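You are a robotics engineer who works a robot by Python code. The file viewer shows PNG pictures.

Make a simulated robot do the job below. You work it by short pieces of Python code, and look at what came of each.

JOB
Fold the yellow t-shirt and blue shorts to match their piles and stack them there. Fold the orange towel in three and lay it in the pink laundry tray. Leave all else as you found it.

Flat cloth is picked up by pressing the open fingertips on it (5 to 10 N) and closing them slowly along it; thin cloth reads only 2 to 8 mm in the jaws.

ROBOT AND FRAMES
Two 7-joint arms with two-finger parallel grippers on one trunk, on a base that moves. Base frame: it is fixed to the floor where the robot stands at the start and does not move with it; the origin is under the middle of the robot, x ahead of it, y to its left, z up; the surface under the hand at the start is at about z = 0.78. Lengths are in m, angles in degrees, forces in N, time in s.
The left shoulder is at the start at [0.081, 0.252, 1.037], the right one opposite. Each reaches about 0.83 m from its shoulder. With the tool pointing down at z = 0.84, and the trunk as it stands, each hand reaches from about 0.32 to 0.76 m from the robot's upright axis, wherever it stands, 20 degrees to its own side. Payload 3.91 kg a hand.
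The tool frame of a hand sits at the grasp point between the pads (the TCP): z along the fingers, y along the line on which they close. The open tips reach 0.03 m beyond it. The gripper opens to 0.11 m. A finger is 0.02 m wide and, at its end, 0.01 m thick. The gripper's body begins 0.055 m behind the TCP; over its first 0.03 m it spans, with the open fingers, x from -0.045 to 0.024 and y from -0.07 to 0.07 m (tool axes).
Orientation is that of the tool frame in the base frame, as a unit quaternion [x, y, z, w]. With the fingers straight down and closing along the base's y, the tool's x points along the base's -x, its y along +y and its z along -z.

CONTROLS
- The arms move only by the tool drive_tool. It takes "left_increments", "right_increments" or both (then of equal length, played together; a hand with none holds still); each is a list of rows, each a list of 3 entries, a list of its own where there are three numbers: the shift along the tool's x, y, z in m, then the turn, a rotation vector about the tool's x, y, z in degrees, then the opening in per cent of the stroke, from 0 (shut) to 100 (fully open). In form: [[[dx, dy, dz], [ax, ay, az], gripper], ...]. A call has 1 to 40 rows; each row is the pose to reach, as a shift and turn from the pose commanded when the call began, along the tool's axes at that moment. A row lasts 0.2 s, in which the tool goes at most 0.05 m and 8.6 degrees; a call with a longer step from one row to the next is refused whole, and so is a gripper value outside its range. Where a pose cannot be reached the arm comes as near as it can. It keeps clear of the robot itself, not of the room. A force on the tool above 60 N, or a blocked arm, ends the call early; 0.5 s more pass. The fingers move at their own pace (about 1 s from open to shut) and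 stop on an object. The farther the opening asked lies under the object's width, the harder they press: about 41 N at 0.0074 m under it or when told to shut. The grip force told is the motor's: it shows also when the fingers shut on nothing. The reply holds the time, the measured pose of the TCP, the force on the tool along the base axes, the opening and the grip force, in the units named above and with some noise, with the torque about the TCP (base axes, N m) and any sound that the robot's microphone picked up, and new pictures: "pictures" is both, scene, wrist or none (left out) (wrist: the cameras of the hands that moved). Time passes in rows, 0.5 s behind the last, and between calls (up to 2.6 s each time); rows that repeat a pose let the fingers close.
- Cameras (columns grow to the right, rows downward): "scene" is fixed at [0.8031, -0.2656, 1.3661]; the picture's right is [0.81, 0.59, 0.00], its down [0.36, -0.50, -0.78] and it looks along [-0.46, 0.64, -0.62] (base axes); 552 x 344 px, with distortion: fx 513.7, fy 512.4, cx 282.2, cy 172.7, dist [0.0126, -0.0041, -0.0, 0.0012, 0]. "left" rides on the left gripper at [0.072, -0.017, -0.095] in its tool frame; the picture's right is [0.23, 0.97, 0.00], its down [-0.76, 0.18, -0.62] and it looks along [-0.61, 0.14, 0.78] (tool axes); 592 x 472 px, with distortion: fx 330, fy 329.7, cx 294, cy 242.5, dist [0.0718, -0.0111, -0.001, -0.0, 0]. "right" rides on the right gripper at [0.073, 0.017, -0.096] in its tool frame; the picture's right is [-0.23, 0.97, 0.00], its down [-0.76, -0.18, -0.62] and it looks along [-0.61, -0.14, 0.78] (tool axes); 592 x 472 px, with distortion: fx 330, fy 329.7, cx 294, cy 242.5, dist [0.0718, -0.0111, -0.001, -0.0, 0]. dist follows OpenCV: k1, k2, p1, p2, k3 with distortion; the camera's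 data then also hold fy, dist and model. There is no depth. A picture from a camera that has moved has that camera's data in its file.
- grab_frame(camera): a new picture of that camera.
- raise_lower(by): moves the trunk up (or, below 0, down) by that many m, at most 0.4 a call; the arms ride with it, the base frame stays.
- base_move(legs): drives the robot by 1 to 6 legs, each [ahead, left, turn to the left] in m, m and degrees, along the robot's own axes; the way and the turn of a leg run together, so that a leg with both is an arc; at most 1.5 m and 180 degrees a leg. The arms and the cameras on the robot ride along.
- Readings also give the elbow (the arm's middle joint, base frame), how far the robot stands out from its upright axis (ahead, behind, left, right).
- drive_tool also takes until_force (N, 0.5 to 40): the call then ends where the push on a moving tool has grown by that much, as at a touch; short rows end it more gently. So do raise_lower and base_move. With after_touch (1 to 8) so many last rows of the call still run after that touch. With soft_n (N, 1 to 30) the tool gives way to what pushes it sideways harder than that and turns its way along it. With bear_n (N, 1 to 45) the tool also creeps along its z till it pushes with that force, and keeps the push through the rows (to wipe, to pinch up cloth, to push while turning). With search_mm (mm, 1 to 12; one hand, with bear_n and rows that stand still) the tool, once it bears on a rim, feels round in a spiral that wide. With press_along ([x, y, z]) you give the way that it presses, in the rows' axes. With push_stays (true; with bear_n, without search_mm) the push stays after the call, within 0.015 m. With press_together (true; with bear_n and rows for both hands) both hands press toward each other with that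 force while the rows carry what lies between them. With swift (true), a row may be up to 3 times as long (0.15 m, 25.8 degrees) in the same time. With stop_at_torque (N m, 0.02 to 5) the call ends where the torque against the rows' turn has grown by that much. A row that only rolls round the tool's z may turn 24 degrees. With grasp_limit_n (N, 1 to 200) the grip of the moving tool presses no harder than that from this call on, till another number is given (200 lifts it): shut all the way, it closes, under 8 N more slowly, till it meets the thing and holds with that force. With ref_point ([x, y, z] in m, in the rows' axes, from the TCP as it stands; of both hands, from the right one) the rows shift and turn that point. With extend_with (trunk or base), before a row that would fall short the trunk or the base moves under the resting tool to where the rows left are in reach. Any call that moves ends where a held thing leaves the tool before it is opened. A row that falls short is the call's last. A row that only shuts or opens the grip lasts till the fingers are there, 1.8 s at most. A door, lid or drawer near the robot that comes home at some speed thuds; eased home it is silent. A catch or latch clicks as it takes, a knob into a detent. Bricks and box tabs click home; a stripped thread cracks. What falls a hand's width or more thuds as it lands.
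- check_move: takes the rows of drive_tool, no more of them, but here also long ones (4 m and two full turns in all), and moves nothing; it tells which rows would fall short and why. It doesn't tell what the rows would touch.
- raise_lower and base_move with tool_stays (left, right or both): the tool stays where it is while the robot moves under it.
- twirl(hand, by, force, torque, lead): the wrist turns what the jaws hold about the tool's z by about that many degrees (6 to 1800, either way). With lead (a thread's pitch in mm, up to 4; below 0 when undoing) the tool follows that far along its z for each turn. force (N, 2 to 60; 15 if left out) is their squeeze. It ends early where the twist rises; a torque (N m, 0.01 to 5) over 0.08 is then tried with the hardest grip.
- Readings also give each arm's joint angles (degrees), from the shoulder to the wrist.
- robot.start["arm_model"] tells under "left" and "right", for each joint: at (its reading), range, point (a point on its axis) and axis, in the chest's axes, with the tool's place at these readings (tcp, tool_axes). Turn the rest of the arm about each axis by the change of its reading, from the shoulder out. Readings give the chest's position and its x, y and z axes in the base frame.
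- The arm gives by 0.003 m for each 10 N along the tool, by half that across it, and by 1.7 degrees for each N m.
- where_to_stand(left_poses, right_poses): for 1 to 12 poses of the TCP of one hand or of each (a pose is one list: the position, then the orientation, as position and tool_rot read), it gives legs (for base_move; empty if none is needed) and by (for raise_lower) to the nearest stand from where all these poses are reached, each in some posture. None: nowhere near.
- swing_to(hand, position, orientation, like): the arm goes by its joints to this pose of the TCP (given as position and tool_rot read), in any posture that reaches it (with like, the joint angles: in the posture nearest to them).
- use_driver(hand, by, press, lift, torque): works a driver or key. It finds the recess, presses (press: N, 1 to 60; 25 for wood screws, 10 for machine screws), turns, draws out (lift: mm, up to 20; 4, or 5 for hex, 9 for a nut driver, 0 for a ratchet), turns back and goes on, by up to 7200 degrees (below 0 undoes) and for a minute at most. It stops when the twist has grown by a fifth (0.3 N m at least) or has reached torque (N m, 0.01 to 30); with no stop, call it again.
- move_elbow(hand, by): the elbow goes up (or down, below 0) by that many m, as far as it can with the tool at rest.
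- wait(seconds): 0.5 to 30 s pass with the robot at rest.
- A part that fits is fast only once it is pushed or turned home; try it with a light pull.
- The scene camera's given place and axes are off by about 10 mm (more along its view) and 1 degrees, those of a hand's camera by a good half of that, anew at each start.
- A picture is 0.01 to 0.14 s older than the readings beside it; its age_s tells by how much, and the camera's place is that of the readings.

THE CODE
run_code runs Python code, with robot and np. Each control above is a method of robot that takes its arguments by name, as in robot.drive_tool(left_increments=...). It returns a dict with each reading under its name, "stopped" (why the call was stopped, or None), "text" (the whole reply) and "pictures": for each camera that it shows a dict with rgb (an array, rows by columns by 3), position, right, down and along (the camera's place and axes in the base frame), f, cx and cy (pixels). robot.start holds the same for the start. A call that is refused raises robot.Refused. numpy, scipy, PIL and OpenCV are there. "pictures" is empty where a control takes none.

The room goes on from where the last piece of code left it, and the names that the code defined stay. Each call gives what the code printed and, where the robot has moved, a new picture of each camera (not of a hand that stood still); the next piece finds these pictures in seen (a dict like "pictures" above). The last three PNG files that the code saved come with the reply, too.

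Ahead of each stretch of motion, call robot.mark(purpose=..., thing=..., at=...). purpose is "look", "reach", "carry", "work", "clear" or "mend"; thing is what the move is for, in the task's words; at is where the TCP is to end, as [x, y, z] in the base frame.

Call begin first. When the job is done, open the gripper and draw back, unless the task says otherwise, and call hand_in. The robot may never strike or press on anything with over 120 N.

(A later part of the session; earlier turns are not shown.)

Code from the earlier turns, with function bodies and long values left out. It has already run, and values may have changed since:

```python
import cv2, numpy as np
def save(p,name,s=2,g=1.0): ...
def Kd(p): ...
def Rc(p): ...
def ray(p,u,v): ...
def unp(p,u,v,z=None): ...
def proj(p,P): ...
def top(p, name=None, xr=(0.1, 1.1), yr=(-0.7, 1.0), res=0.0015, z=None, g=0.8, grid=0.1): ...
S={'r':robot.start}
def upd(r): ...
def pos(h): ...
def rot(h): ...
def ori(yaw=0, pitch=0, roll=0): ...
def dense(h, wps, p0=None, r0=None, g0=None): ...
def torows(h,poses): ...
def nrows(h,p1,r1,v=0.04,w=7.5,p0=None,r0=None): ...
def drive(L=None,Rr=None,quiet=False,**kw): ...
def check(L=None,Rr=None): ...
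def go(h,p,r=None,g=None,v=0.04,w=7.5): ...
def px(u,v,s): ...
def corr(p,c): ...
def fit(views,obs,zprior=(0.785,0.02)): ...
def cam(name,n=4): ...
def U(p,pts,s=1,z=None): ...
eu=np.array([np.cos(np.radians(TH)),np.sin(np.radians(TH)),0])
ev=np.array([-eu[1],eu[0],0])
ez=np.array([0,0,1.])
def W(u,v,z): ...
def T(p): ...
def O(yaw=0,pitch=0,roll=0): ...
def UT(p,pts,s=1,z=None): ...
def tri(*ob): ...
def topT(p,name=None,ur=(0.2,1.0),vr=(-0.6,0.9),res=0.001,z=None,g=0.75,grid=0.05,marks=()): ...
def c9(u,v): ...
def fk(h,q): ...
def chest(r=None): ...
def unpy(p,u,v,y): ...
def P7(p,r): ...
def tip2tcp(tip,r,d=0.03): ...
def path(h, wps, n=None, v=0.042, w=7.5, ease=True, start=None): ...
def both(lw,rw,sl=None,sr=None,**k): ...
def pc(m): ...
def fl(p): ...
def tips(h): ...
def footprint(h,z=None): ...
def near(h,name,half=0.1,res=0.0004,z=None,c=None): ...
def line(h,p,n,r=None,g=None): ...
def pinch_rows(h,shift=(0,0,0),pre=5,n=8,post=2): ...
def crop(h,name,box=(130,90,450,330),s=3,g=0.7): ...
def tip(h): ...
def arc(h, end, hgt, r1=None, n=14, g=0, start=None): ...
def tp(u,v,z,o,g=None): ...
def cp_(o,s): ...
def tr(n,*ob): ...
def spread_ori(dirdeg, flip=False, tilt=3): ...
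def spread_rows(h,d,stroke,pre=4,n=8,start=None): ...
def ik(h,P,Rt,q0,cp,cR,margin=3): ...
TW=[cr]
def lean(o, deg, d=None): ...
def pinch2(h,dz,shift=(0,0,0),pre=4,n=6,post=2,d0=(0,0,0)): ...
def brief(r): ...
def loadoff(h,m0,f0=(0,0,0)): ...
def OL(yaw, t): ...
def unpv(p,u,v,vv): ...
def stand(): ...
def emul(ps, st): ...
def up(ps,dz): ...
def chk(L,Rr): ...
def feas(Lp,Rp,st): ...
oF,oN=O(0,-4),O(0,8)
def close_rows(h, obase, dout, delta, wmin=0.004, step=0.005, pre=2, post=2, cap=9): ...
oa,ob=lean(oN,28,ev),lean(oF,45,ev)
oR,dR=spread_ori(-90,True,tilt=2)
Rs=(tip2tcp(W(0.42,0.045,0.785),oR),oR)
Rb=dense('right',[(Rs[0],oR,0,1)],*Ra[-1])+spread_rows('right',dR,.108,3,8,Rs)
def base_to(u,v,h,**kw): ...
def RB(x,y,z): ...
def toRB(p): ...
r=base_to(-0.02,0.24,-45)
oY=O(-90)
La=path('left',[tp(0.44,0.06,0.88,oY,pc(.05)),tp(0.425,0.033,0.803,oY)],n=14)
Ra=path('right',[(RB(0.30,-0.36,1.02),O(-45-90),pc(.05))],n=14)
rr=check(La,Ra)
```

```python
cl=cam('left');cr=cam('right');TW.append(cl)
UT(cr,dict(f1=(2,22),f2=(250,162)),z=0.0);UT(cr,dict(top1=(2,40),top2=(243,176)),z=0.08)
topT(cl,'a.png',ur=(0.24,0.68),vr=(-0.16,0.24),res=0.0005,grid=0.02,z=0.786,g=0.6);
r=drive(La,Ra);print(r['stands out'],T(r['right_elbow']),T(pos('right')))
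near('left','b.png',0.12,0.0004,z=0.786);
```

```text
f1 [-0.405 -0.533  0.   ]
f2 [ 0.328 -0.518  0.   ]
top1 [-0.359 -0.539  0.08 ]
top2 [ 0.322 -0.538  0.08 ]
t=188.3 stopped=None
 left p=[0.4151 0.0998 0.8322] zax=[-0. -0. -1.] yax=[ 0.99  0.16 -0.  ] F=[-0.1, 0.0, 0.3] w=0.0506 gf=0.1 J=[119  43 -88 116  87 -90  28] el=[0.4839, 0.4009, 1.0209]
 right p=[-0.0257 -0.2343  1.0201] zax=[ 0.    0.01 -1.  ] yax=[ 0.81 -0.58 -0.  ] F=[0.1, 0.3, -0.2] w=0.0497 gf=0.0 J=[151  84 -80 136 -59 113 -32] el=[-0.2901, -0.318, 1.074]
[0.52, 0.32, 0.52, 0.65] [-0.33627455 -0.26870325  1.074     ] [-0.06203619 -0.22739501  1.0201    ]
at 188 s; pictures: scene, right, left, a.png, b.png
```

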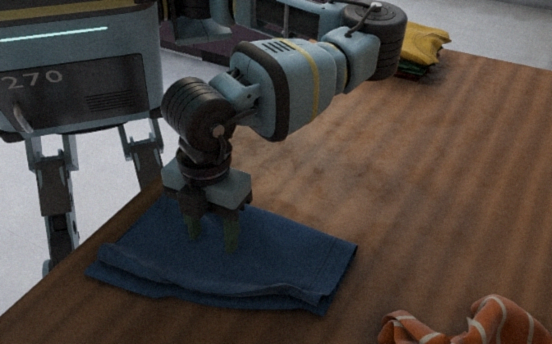

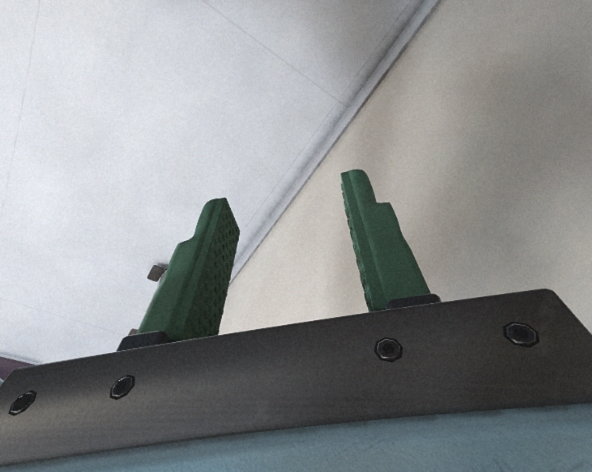

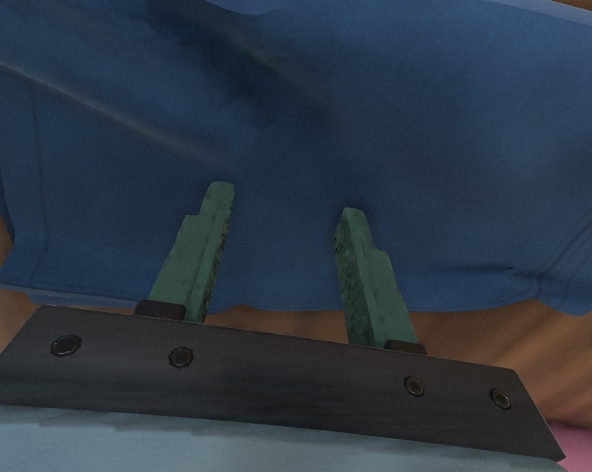

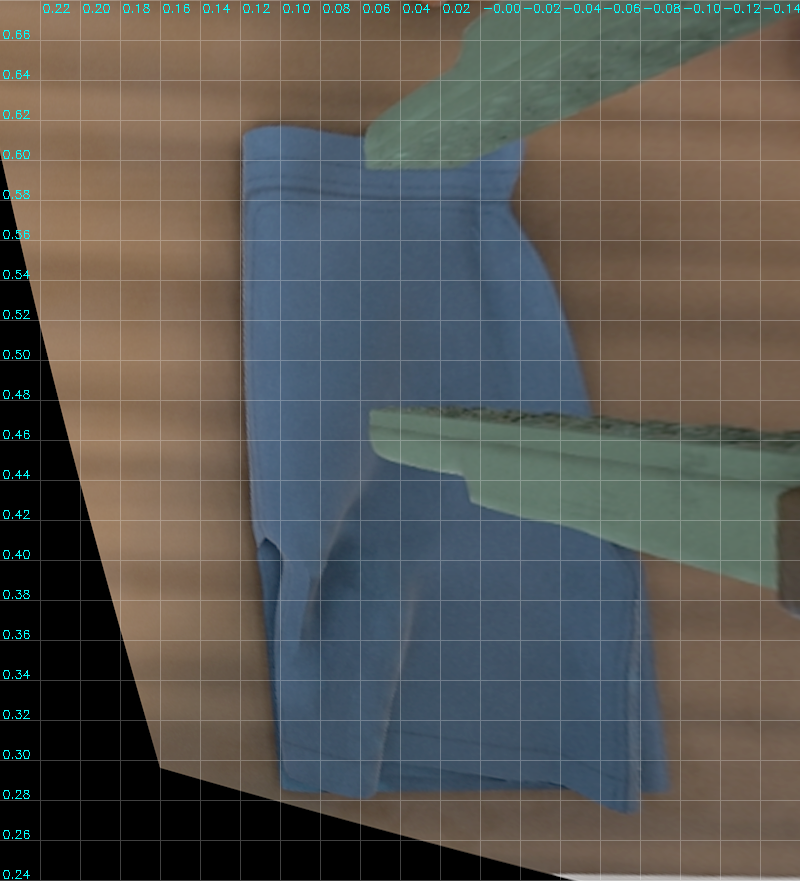

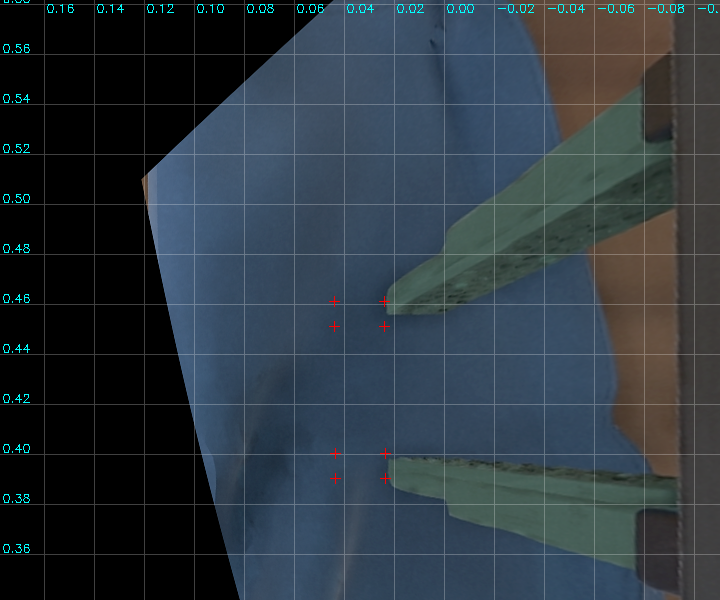

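```python
cr=cam('right');UT(cr,dict(thing=(157,272),cab=(10,362)),z=0.0)
m0=np.array(S['r']['left_moment']);f0=np.array(S['r']['left_contact_force'])
La=dense('left',[tp(0.413,0.031,0.787,oY)+(2,)])
r=drive(La+[La[-1]]*4,bear_n=9);print(loadoff('left',m0,f0),T(tip('left')))
```

```text
thing [-1.23  -0.213  0.   ]
cab [-2.356  0.245  0.   ]
t=189.8 stopped=None
 left p=[0.4038 0.0956 0.8142] zax=[ 0. -0. -1.] yax=[0.99 0.16 0.  ] F=[2.6, 1.0, 7.6] w=0.0504 gf=0.1 J=[117  41 -89 116  84 -89  30] el=[0.483, 0.3929, 1.0109]
 right p=[-0.026  -0.2342  1.0201] zax=[ 0.    0.01 -1.  ] yax=[ 0.81 -0.59 -0.  ] F=[0.0, -0.1, 0.2] w=0.0497 gf=0.1 J=[151  84 -80 136 -59 113 -31] el=[-0.2901, -0.318, 1.074]
   ! left_mean force : [3.21, 1.59, 10.71]
   ! right_mean force : [0.01, 0.01, -0.07]
-0.01467946875380208 [0.41390738 0.03120265 0.7842003 ]
at 190 s; pictures: scene, left
```

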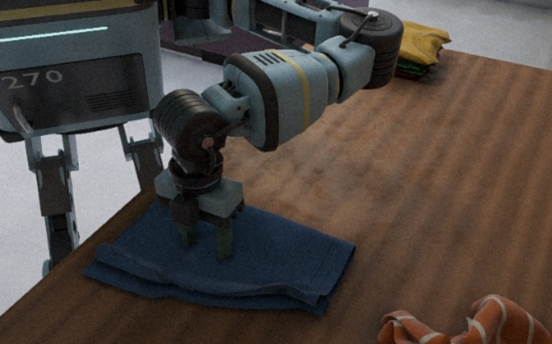

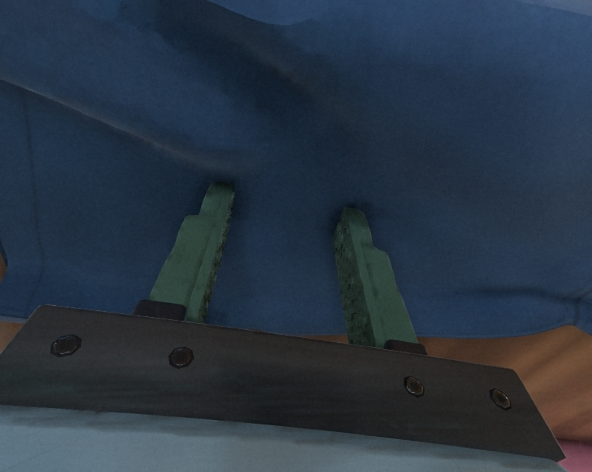

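```python
o=lean(oY,-0.3,eu);p=pos('left')
La=[(p,o,pc(w)) for w in [0.05,0.045,0.04,0.035,0.03,0.025,0.02,0.015,0.01,0,0,0]]
r=drive(La,bear_n=9)
cs=cam('scene',6);save(cs['rgb'][150:344,60:400],'a.png',4,0.55);crop('left','b.png',(50,0,550,340),2,0.55)
```

```text
t=192.5 stopped=None
 left p=[0.4026 0.0944 0.8149] zax=[-0.01 -0.   -1.  ] yax=[ 0.99  0.15 -0.01] F=[-0.7, -0.5, 8.7] w=0.0080 gf=26.0 J=[117  41 -89 116  85 -89  29] el=[0.483, 0.3929, 1.01]
 right p=[-0.0261 -0.2344  1.0203] zax=[ 0.    0.01 -1.  ] yax=[ 0.81 -0.59 -0.  ] F=[-0.1, 0.1, 0.1] w=0.0497 gf=0.0 J=[151  84 -79 136 -59 113 -31] el=[-0.2901, -0.318, 1.074]
   ! left_mean force : [-0.18, -0.04, 9.2]
   ! right_mean force : [-0.03, 0.05, -0.05]
at 193 s; pictures: scene, left, a.png, b.png
```

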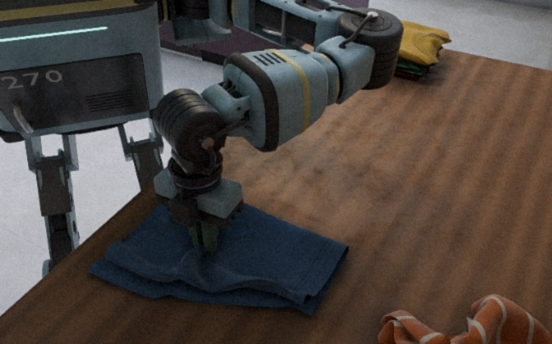

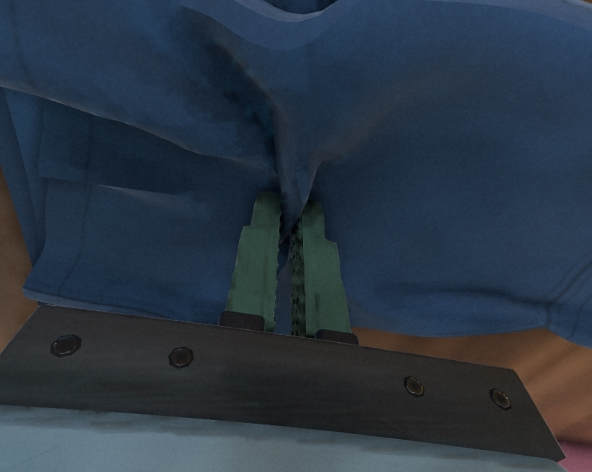

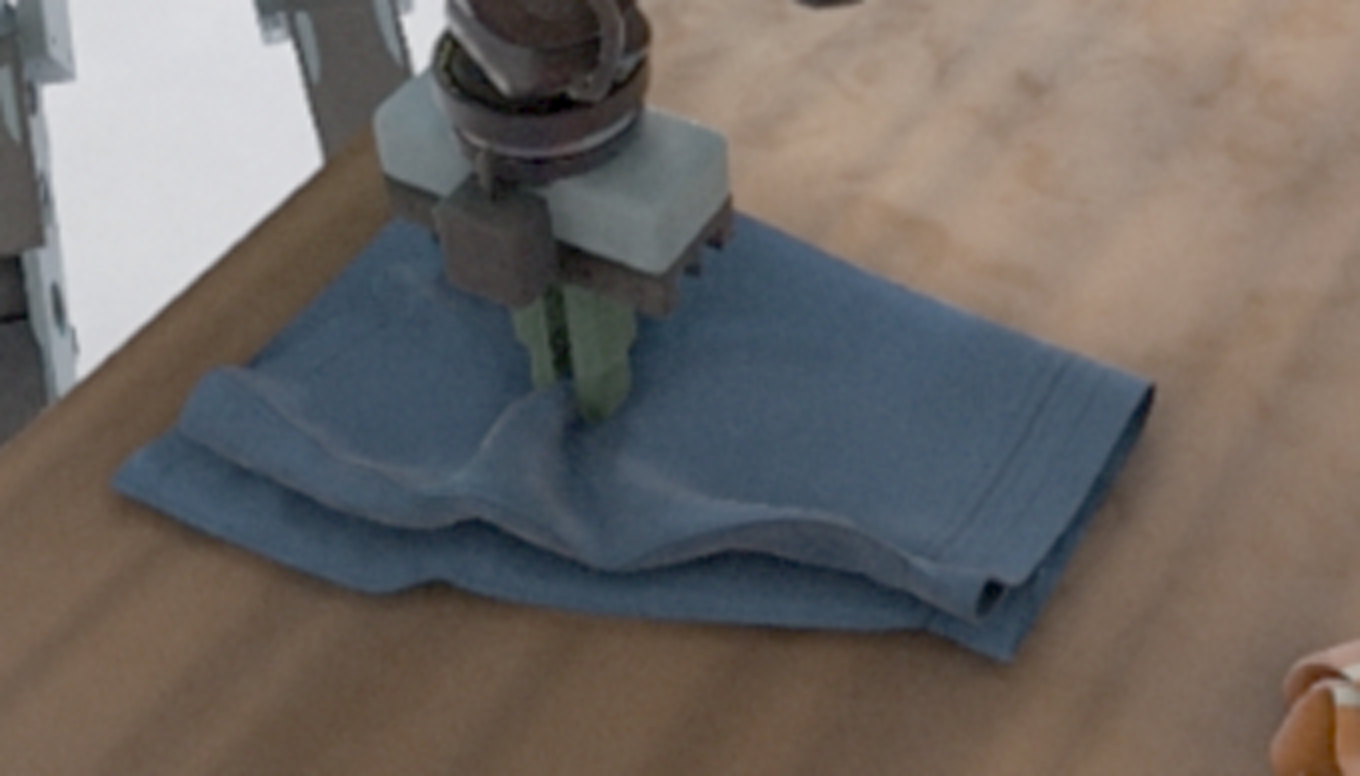

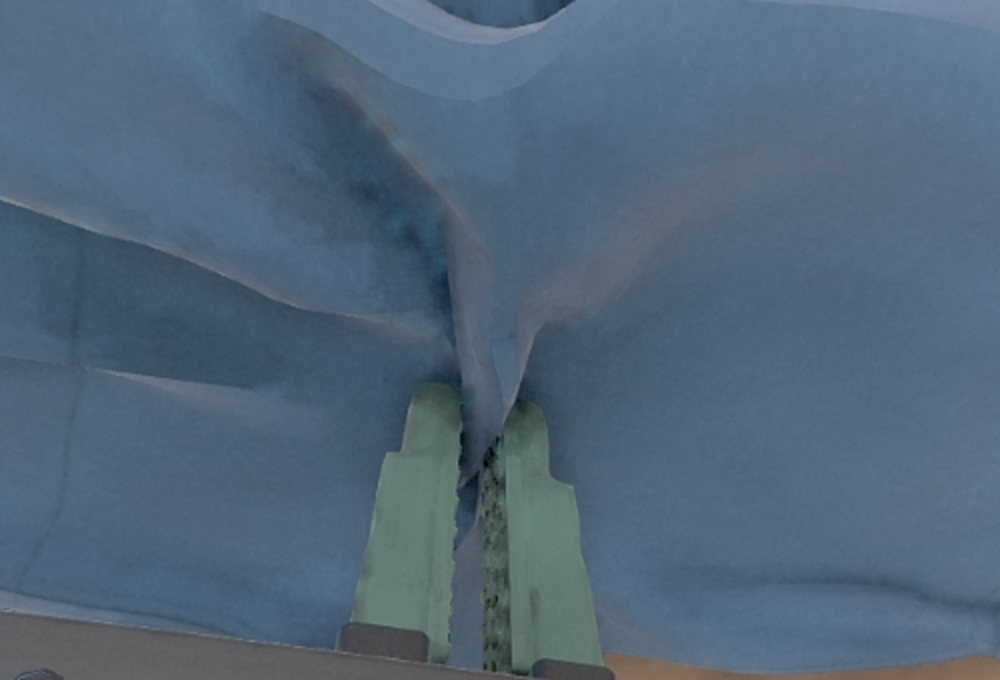

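```python
robot.mark(purpose='carry',thing='blue shorts, fold across and lay on their pile',at=fl(tip2tcp(W(0.335,-0.41,0.82),OL(-90,30))))
r=drive(path('left',[tp(0.416,0.031,0.86,oY,0)],v=0.02))
cs=cam('scene',6);save(cs['rgb'][130:344,60:400],'a.png',4,0.55)
```

```text
t=193.8 stopped=None
 left p=[0.4059 0.096  0.8867] zax=[-0.    0.01 -1.  ] yax=[0.99 0.16 0.  ] F=[0.2, 0.9, -0.3] w=0.0078 gf=25.3 J=[123  41 -83 116  93 -96  30] el=[0.485, 0.392, 1.0419]
 right p=[-0.0256 -0.2345  1.0203] zax=[ 0.    0.01 -1.  ] yax=[ 0.81 -0.59 -0.  ] F=[-0.4, 0.0, 0.0] w=0.0497 gf=0.0 J=[151  84 -79 136 -59 113 -31] el=[-0.2901, -0.318, 1.074]
at 194 s; pictures: scene, left, a.png
```

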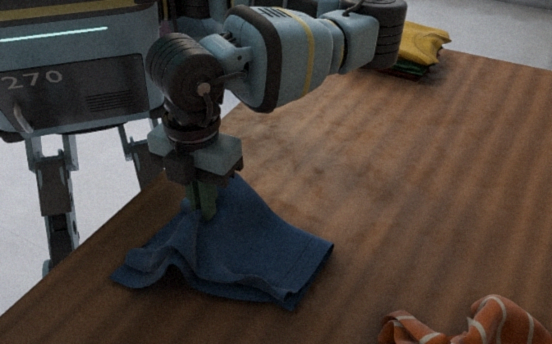

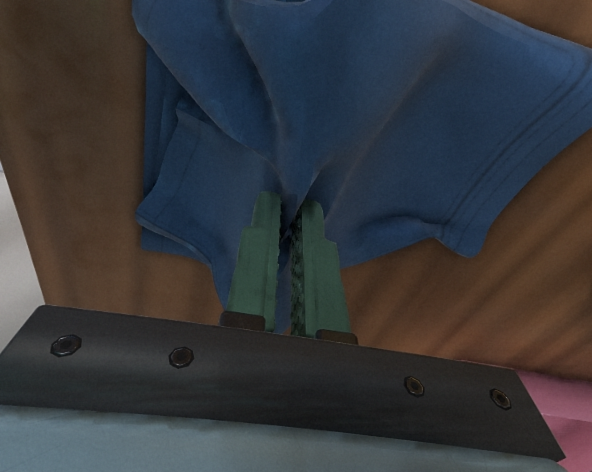

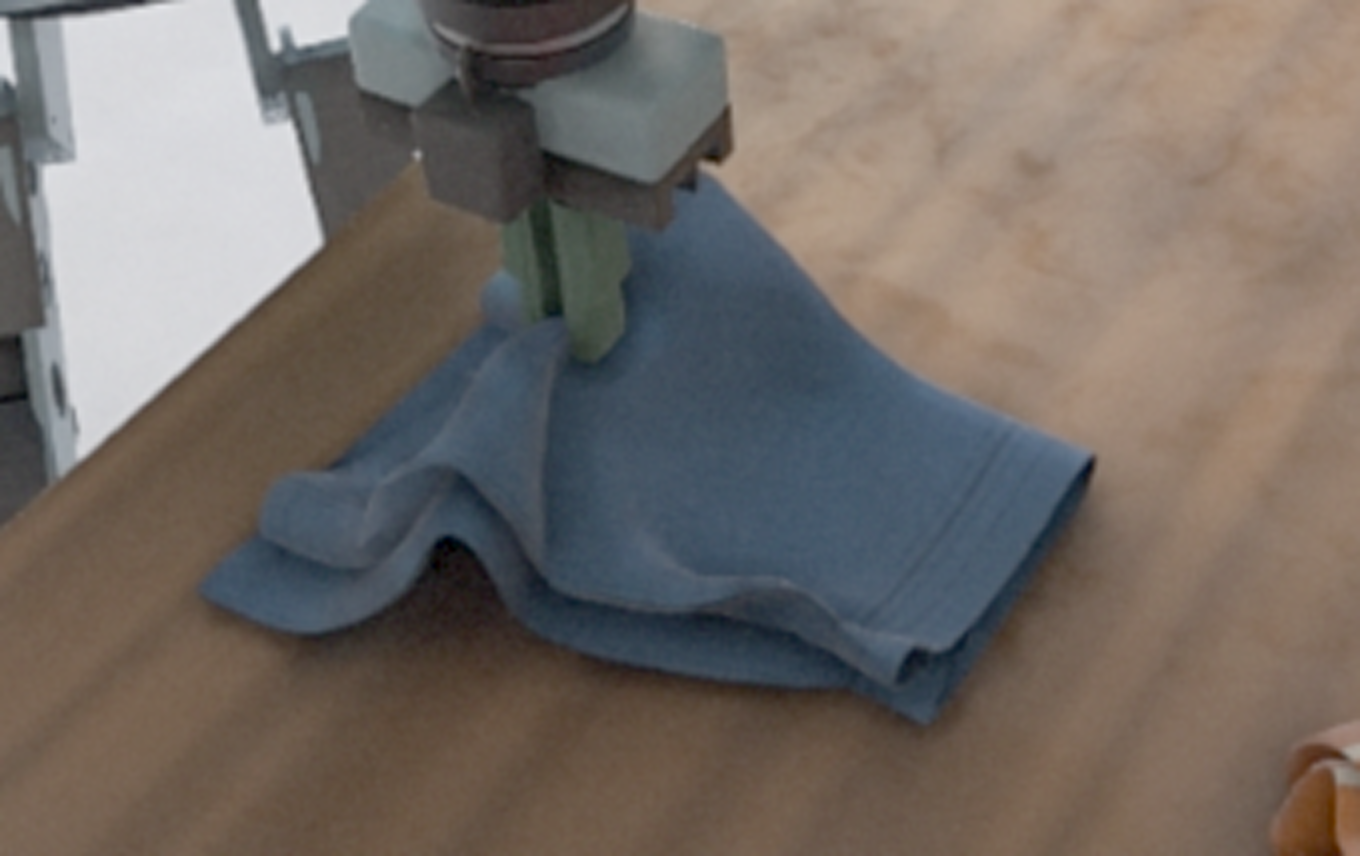

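```python
r=drive(path('left',[tp(0.43,0.02,1.02,OL(-90,8),0)],v=0.025))
cs=cam('scene',6);save(cs['rgb'][40:344,60:400],'a.png',3.5,0.55)
```

```text
t=195.6 stopped=None
 left p=[0.4172 0.0861 1.049 ] zax=[ 0.13  0.02 -0.99] yax=[0.98 0.15 0.14] F=[-0.1, 0.0, -0.8] w=0.0076 gf=24.8 J=[ 147   35  -84  105  107 -107   26] el=[0.463, 0.371, 1.1549]
 right p=[-0.0257 -0.2346  1.0202] zax=[ 0.    0.01 -1.  ] yax=[ 0.81 -0.59 -0.  ] F=[-0.4, -0.4, -0.2] w=0.0497 gf=0.1 J=[151  84 -79 135 -59 113 -31] el=[-0.2901, -0.318, 1.0728]
at 196 s; pictures: scene, left, a.png
```

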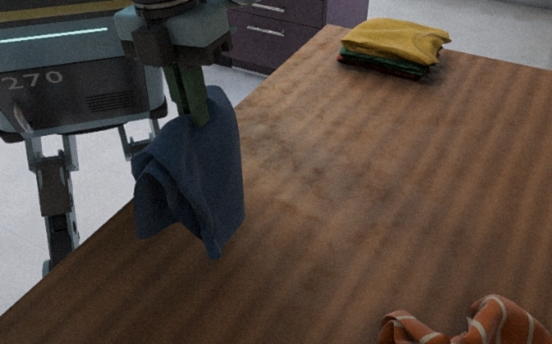

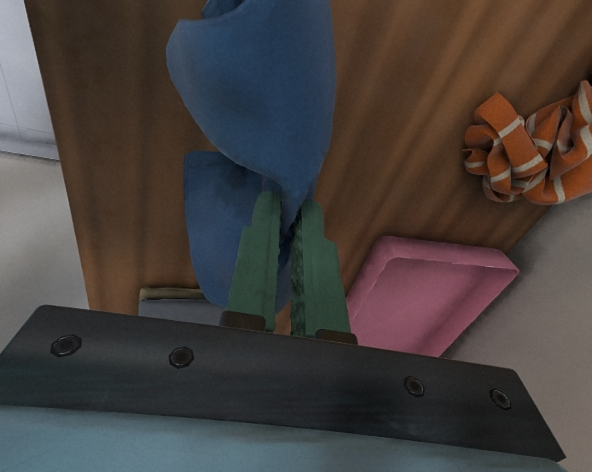

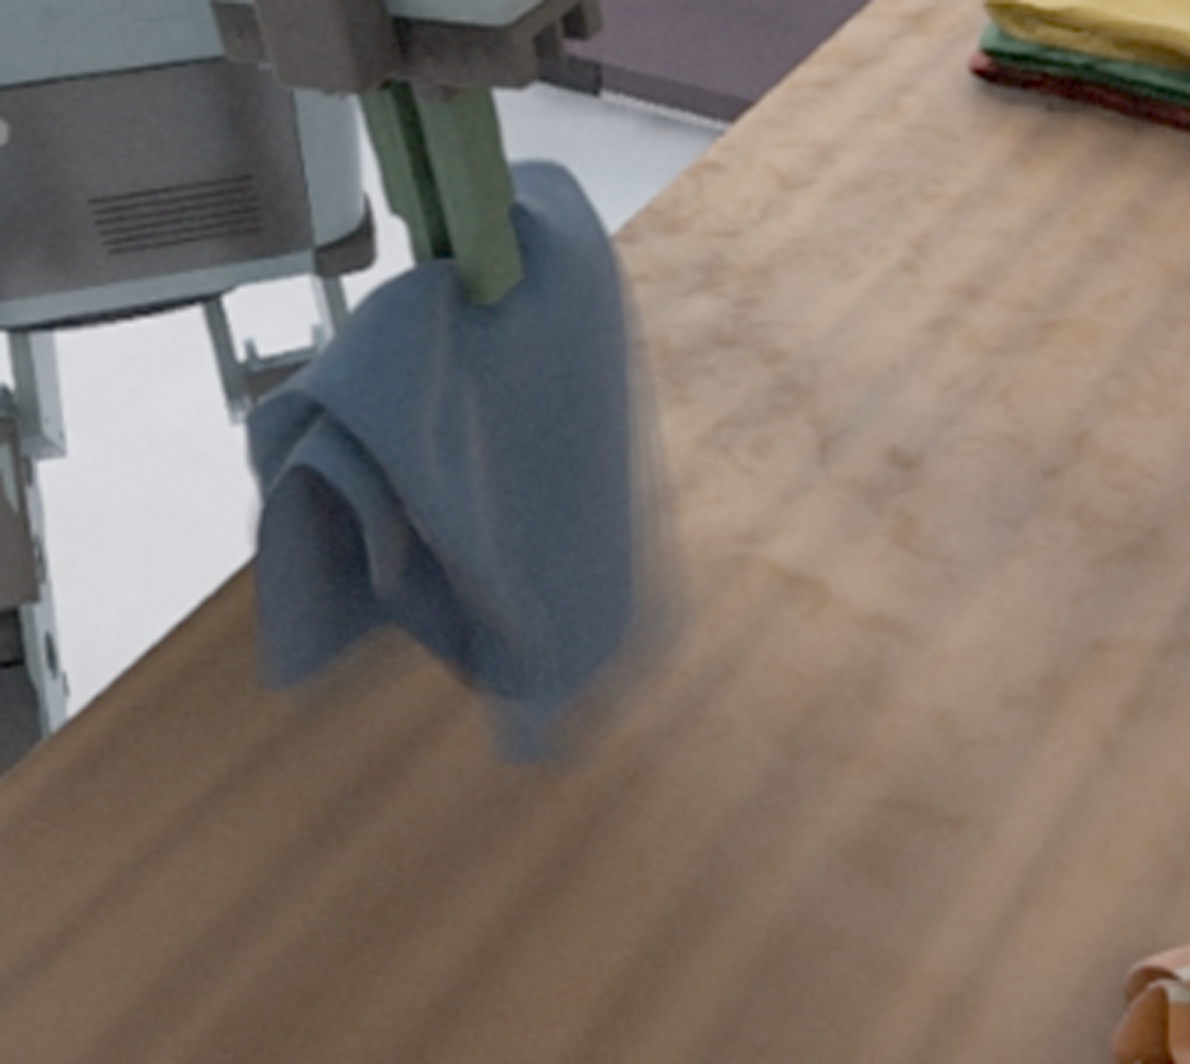

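```python
print(np.round(stand(),3),T(tip('left')),S['r']['left_gripper_width'])
cs=cam('scene',6);save(cs['rgb'][40:344,60:400],'a.png',3.5,0.55)
lay=[tp(0.55,-0.395,1.01,OL(-90,25),0),tp(0.50,-0.40,0.94,OL(-90,35),0),tp(0.43,-0.403,0.91,OL(-90,38),0),tp(0.335,-0.404,0.825,OL(-90,40),0)]
for st in[(0.0,0.08,-65),(0.01,0.06,-62),(0.0,0.05,-65)]:
    print(st,chk([emul(p,st) for p in lay],None))
```

```text
[-2.40e-02  2.40e-01 -4.45e+01] [0.4296093  0.01978927 1.01927829] 0.0076
(0.0, 0.08, -65) {}
(0.01, 0.06, -62) {}
(0.0, 0.05, -65) {}
at 200 s; pictures: scene, a.png
```

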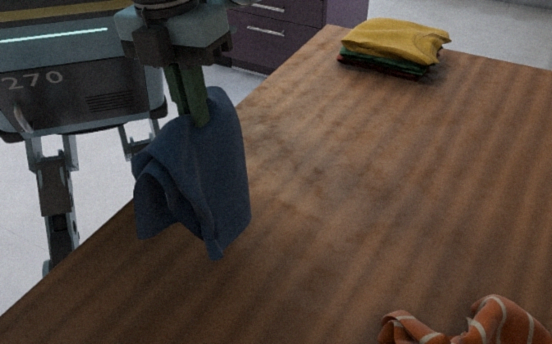

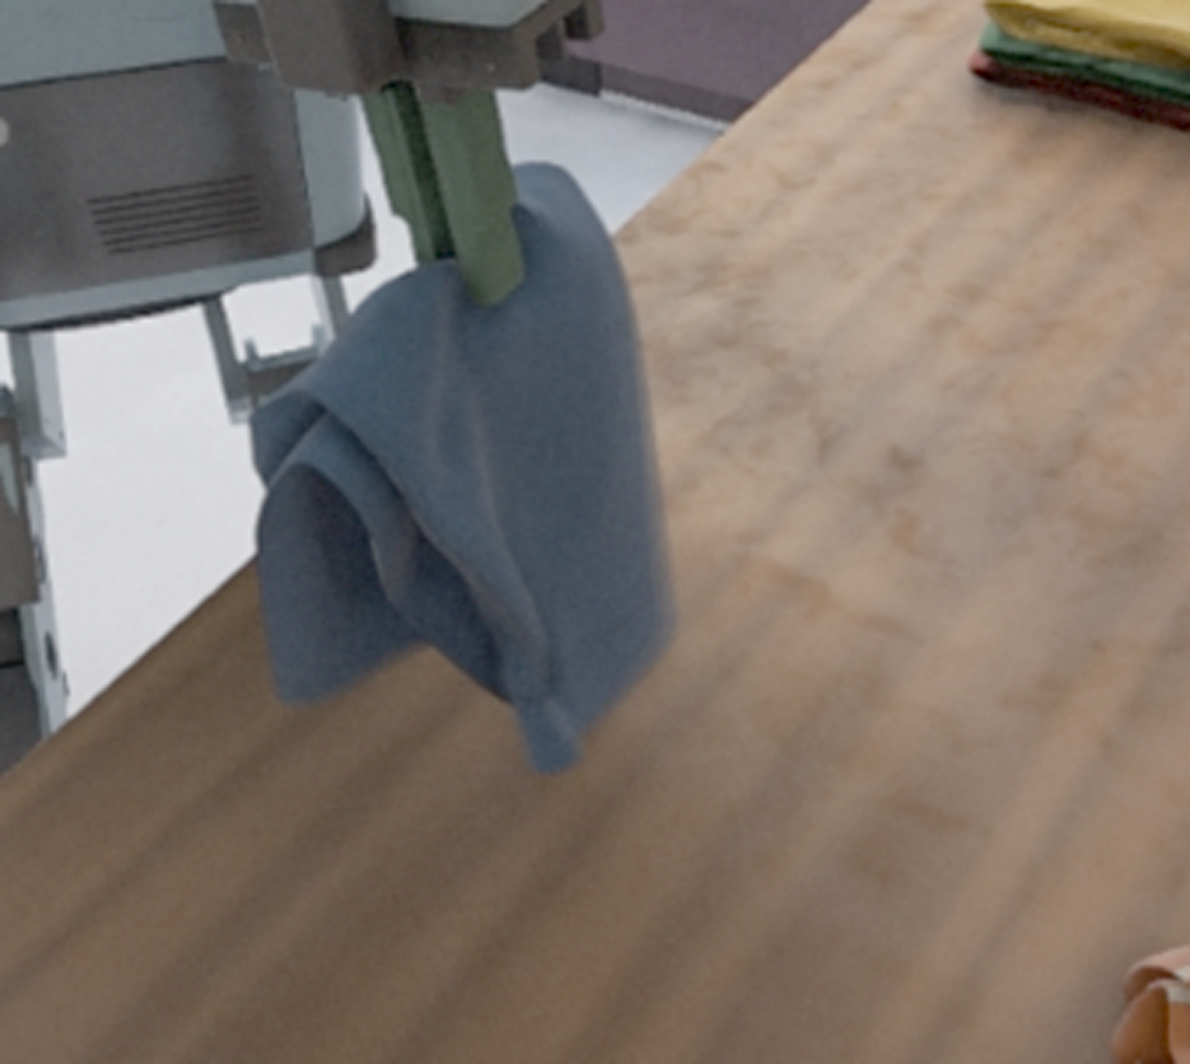

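```python
f=cp_((60,40),3.5)
for n,a,vv in[('waist outer',(555,770),-0.015),('waist inner',(672,635),0.11),('hem outer',(290,700),-0.06)]: print(n,np.round(unpv(cs,*f(*a),vv),3))
r=base_to(0.0,0.07,-64);print(r['stands out'],T(r['right_elbow']),T(pos('right')),T(tip('left')))
La=path('left',[tp(0.48,-0.36,1.03,OL(-95,18),0),tp(0.55,-0.392,1.015,OL(-90,28),0)],v=0.025,w=5)
rr=check(La)
if 'every row' in rr['text']:
    r=drive(La);print(T(r['left_elbow']))
    cl=cam('left',2);save(cl['rgb'][0:360],'a.png',2,0.6)
```

```text
waist outer [ 0.475 -0.015  0.823]
waist inner [0.454 0.11  0.775]
hem outer [ 0.392 -0.06   0.864]
leg [  0.152  -0.08  -19.5  ] -> [-1.00e-03  6.80e-02 -6.43e+01] None
[0.53, 0.32, 0.48, 0.65] [-0.46531875 -0.30293778  1.073     ] [-0.19355354 -0.35651079  1.0195    ] [ 0.35368583 -0.29097698  1.01878453]
every row is in reach
t=207.3 stopped=None
 left p=[ 0.5902 -0.3027  1.0418] zax=[ 0.46  0.08 -0.88] yax=[0.87 0.14 0.47] F=[-0.2, -0.1, -0.8] w=0.0069 gf=21.3 J=[ 148   28 -102   71   82 -104   11] el=[0.5112, -0.0121, 1.16]
 right p=[-0.1355 -0.3823  1.0198] zax=[ 0. -0. -1.] yax=[ 0.56 -0.83  0.  ] F=[0.0, 0.1, -0.1] w=0.0497 gf=0.1 J=[151  84 -79 136 -59 113 -31] el=[-0.4131, -0.372, 1.0729]
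[ 0.50301342 -0.09192033  1.16      ]
at 208 s; pictures: scene, right, left, a.png
```

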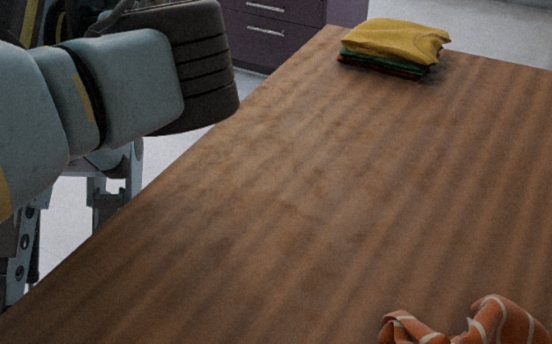

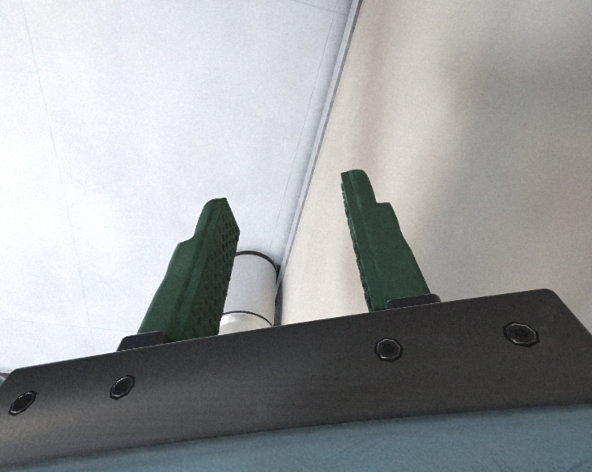

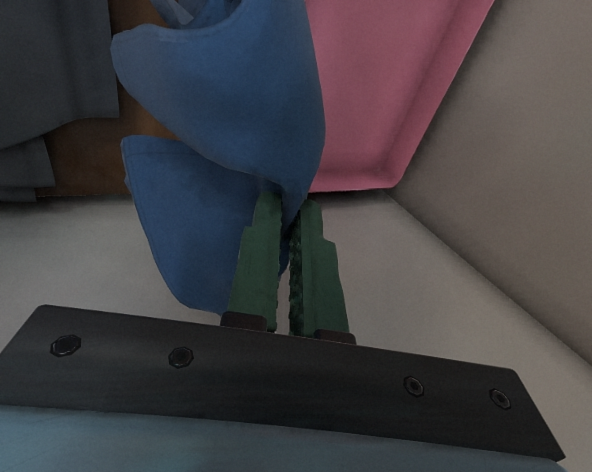

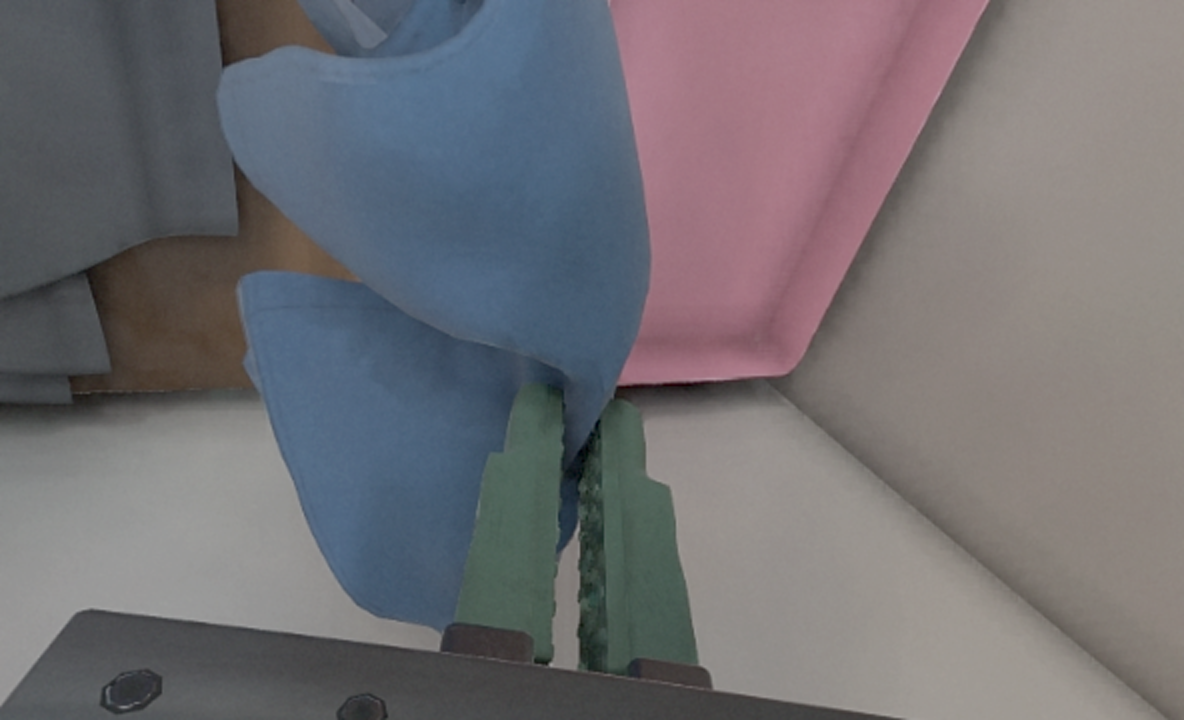

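```python
print(T(cl['position']))
for z in(0.86,0.88,0.9): UT(cl,dict(hem_out=(122,138),hem_in=(160,12)),z=z)
for z in(0.95,0.98): UT(cl,dict(bulge=(111,45),outfold=(185,303)),z=z)
UT(cl,dict(gw=(119,117),gw2=(108,0)),z=0.804);UT(cl,dict(leg=(55,187),leg2=(36,201)),z=0.795)
UT(cl,dict(wall=(80,195),corner=(383,189)),z=0.779)
TRAY=[cl]
```

```text
[ 0.47406979 -0.31659285  1.12322731]
hem_out [ 0.498 -0.44   0.86 ]
hem_in [ 0.527 -0.357  0.86 ]
hem_out [ 0.497 -0.431  0.88 ]
hem_in [ 0.523 -0.354  0.88 ]
hem_out [ 0.495 -0.421  0.9  ]
hem_in [ 0.519 -0.351  0.9  ]
bulge [ 0.49  -0.358  0.95 ]
outfold [ 0.524 -0.534  0.95 ]
bulge [ 0.487 -0.351  0.98 ]
outfold [ 0.515 -0.497  0.98 ]
gw [ 0.503 -0.447  0.804]
gw2 [ 0.504 -0.366  0.804]
leg [ 0.447 -0.52   0.795]
leg2 [ 0.431 -0.535  0.795]
wall [ 0.464 -0.541  0.779]
corner [ 0.9   -0.558  0.779]
at 208 s; pictures: none, as the robot has not moved
```

```python
La=path('left',[tp(0.595,-0.396,0.99,OL(-90,32),0),tp(0.565,-0.398,0.945,OL(-90,36),0),tp(0.50,-0.40,0.928,OL(-90,40),0),tp(0.45,-0.402,0.91,OL(-90,40),0)],v=0.018,w=5)
rr=check(La)
if 'every row' in rr['text']:
    r=drive(La);print(T(r['left_elbow']))
    cl=cam('left',2);save(cl['rgb'][0:360],'a.png',2,0.6)
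```

```text
every row is in reach
t=212.9 stopped=None
 left p=[ 0.4883 -0.3298  0.9327] zax=[ 0.63  0.1  -0.77] yax=[0.76 0.12 0.64] F=[-0.1, 0.4, -0.5] w=0.0067 gf=20.5 J=[ 142   18 -110   86   77 -102   36] el=[0.4822, -0.068, 1.1331]
 right p=[-0.1355 -0.3823  1.0198] zax=[ 0. -0. -1.] yax=[ 0.56 -0.83  0.  ] F=[-0.1, 0.1, -0.2] w=0.0497 gf=0.0 J=[151  84 -79 136 -59 113 -31] el=[-0.413, -0.372, 1.0741]
[ 0.46562577 -0.14259551  1.1331    ]
at 213 s; pictures: scene, left, a.png
```

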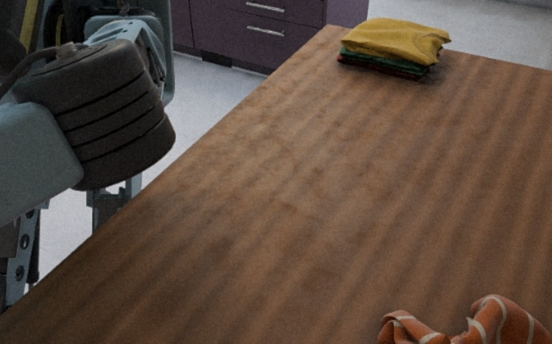

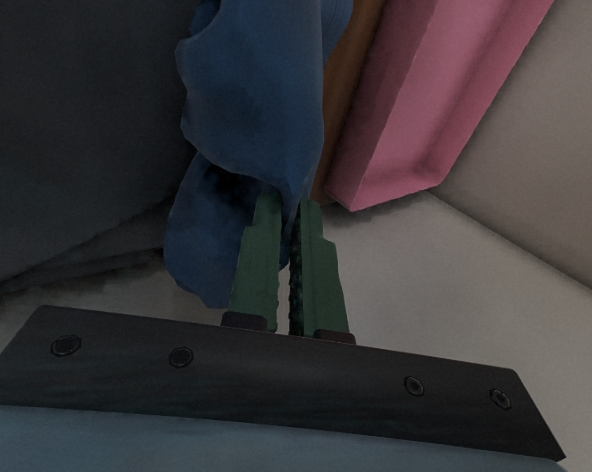

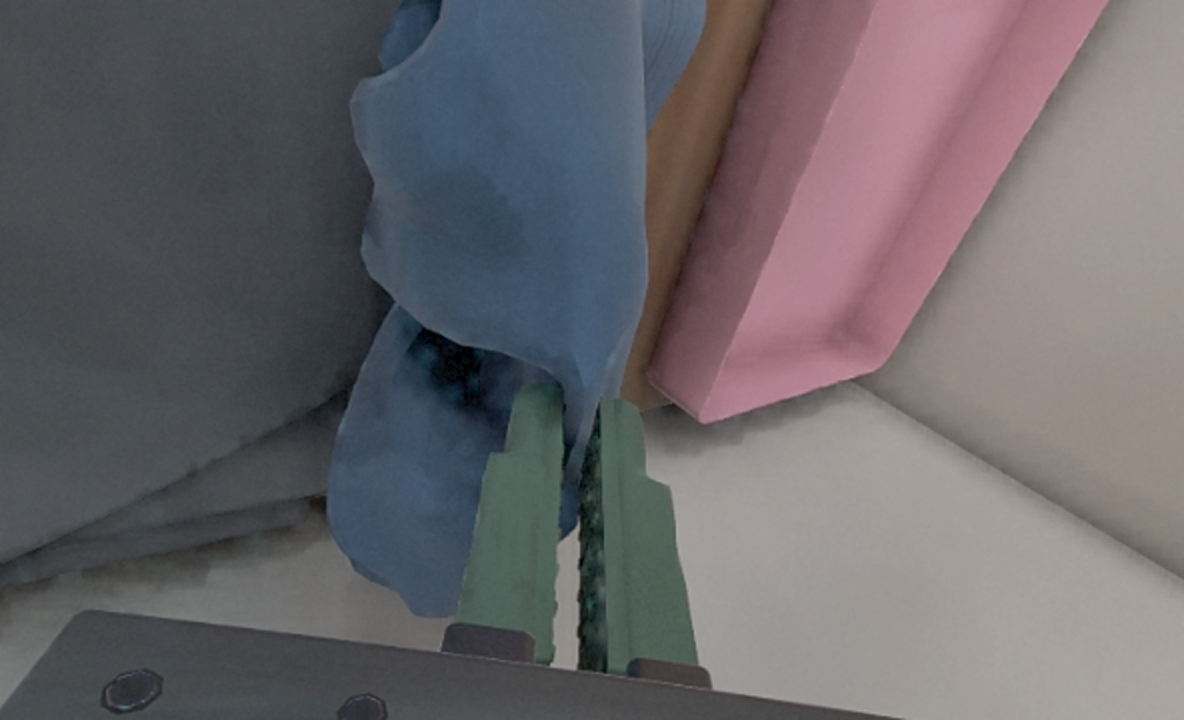

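```python
La=path('left',[tp(0.385,-0.403,0.87,OL(-90,42),0),tp(0.334,-0.403,0.828,OL(-90,45),0)],v=0.018,w=5)
rr=check(La)
if 'every row' in rr['text']:
    r=drive(La);print(T(r['left_elbow']))
    cl=cam('left',2);save(cl['rgb'][0:360],'a.png',2,0.6)
    topT(cl,'b.png',ur=(0.26,0.62),vr=(-0.58,-0.26),res=0.0004,grid=0.02,z=0.812,g=0.6);
```

```text
every row is in reach
t=215.1 stopped=None
 left p=[ 0.3721 -0.3489  0.8489] zax=[ 0.7   0.11 -0.71] yax=[0.7  0.11 0.71] F=[0.7, 0.3, 1.1] w=0.0067 gf=19.8 J=[ 135    1 -115   84   78 -104   54] el=[0.4109, -0.1381, 1.095]
 right p=[-0.1355 -0.3823  1.0198] zax=[ 0. -0. -1.] yax=[ 0.56 -0.83  0.  ] F=[-0.2, 0.1, -0.3] w=0.0497 gf=0.0 J=[151  84 -79 136 -59 113 -31] el=[-0.413, -0.372, 1.0741]
[ 0.38423754 -0.20067868  1.095     ]
at 215 s; pictures: scene, left, a.png, b.png
```

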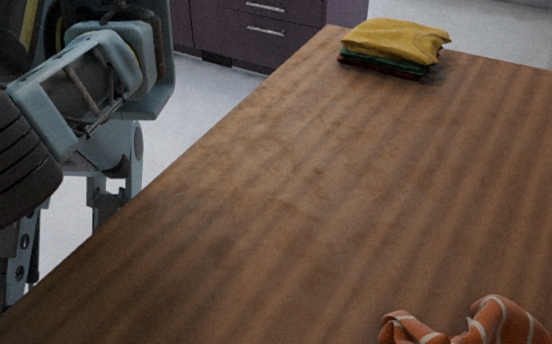

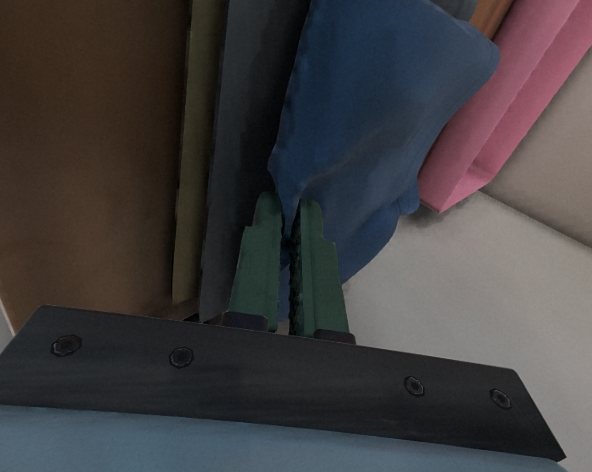

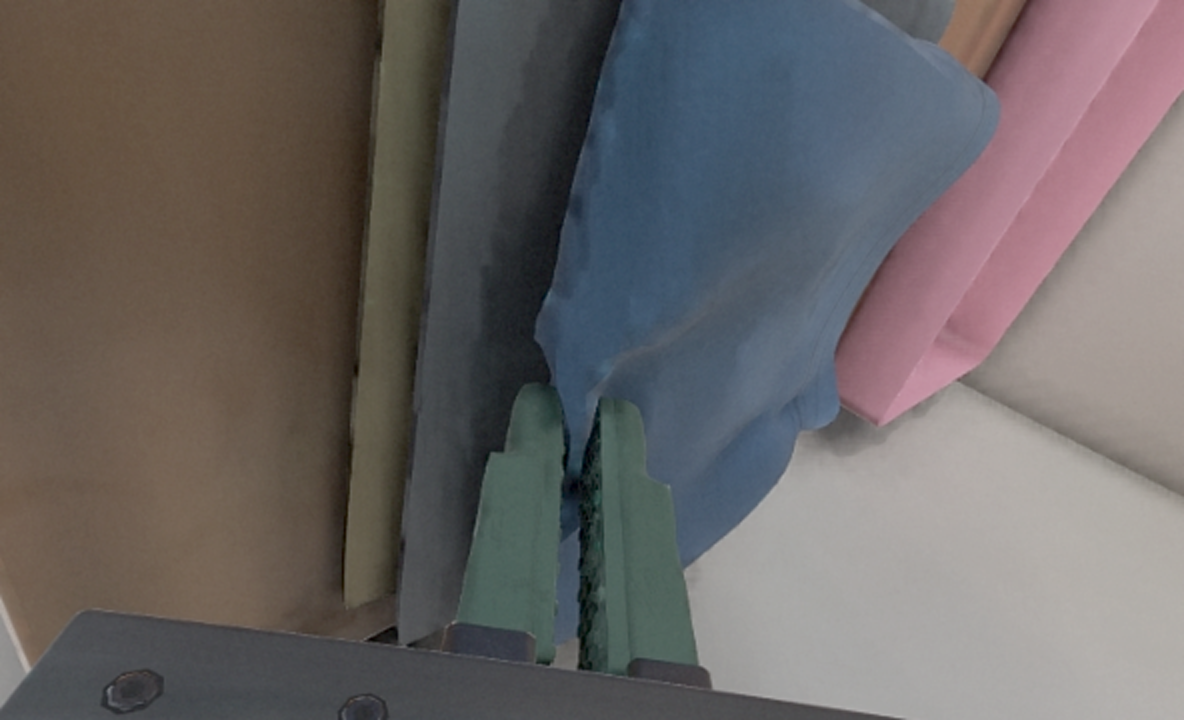

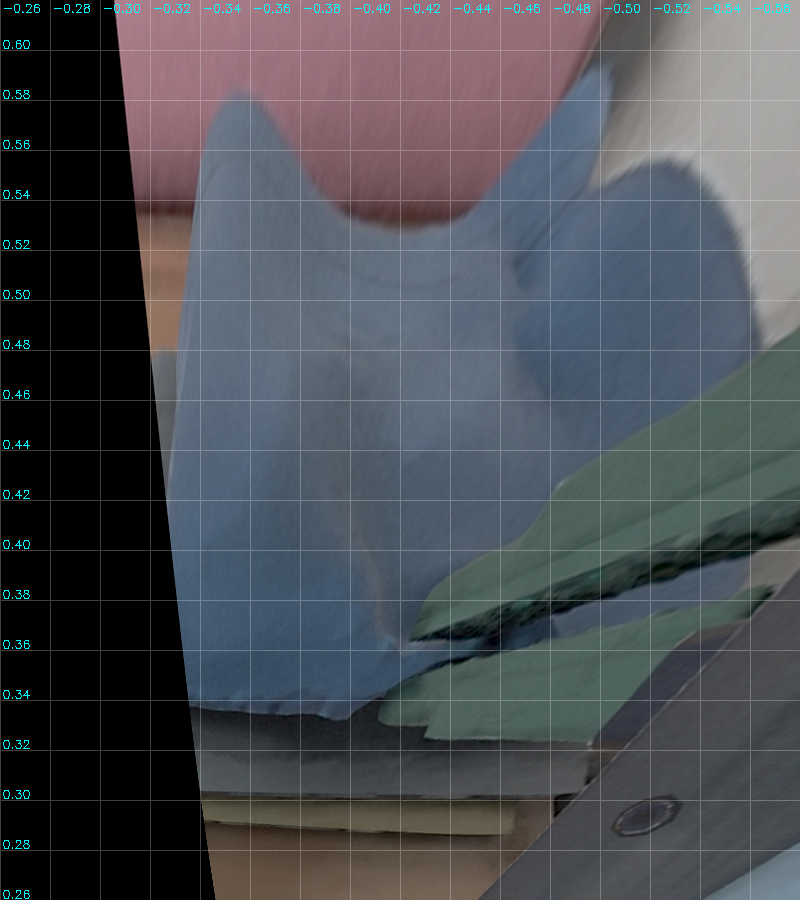

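```python
La=dense('left',[tp(0.326,-0.397,0.819,OL(-90,45),0)+(2,),tp(0.326,-0.397,0.826,OL(-90,44),pc(.028))+(3,),tp(0.298,-0.397,0.85,OL(-90,38),pc(.028))+(2,)])
La+=path('left',[tp(0.33,-0.38,0.92,OL(-90,20),pc(.02)),tp(0.42,-0.375,0.97,OL(-90,0),0)],start=La[-1])
rr=check(La)
if 'every row' in rr['text']:
    robot.mark(purpose='clear',thing='folded blue shorts',at=fl(La[-1][0]))
    r=drive(La);print(T(r['left_elbow']),r['stands out'])
    cl=cam('left',4);save(cl['rgb'][0:360],'a.png',2,0.6)
    topT(cl,'b.png',ur=(0.26,0.62),vr=(-0.58,-0.26),res=0.0004,grid=0.02,z=0.818,g=0.6);
```

```text
every row is in reach
t=218.2 stopped=None
 left p=[ 0.4736 -0.3051  1.0001] zax=[-0.  0. -1.] yax=[ 0.99  0.16 -0.  ] F=[-0.1, 0.3, 0.1] w=0.0000 gf=32.2 J=[143  31 -94  80 106 -99  24] el=[0.5241, -0.0049, 1.137]
 right p=[-0.1357 -0.3823  1.0198] zax=[ 0. -0. -1.] yax=[ 0.56 -0.83  0.  ] F=[-0.3, 0.2, 0.3] w=0.0497 gf=0.1 J=[151  84 -79 136 -59 113 -31] el=[-0.413, -0.3719, 1.073]
[ 0.51688093 -0.08682698  1.137     ] [0.64, 0.32, 0.47, 0.65]
at 218 s; pictures: scene, left, a.png, b.png
```

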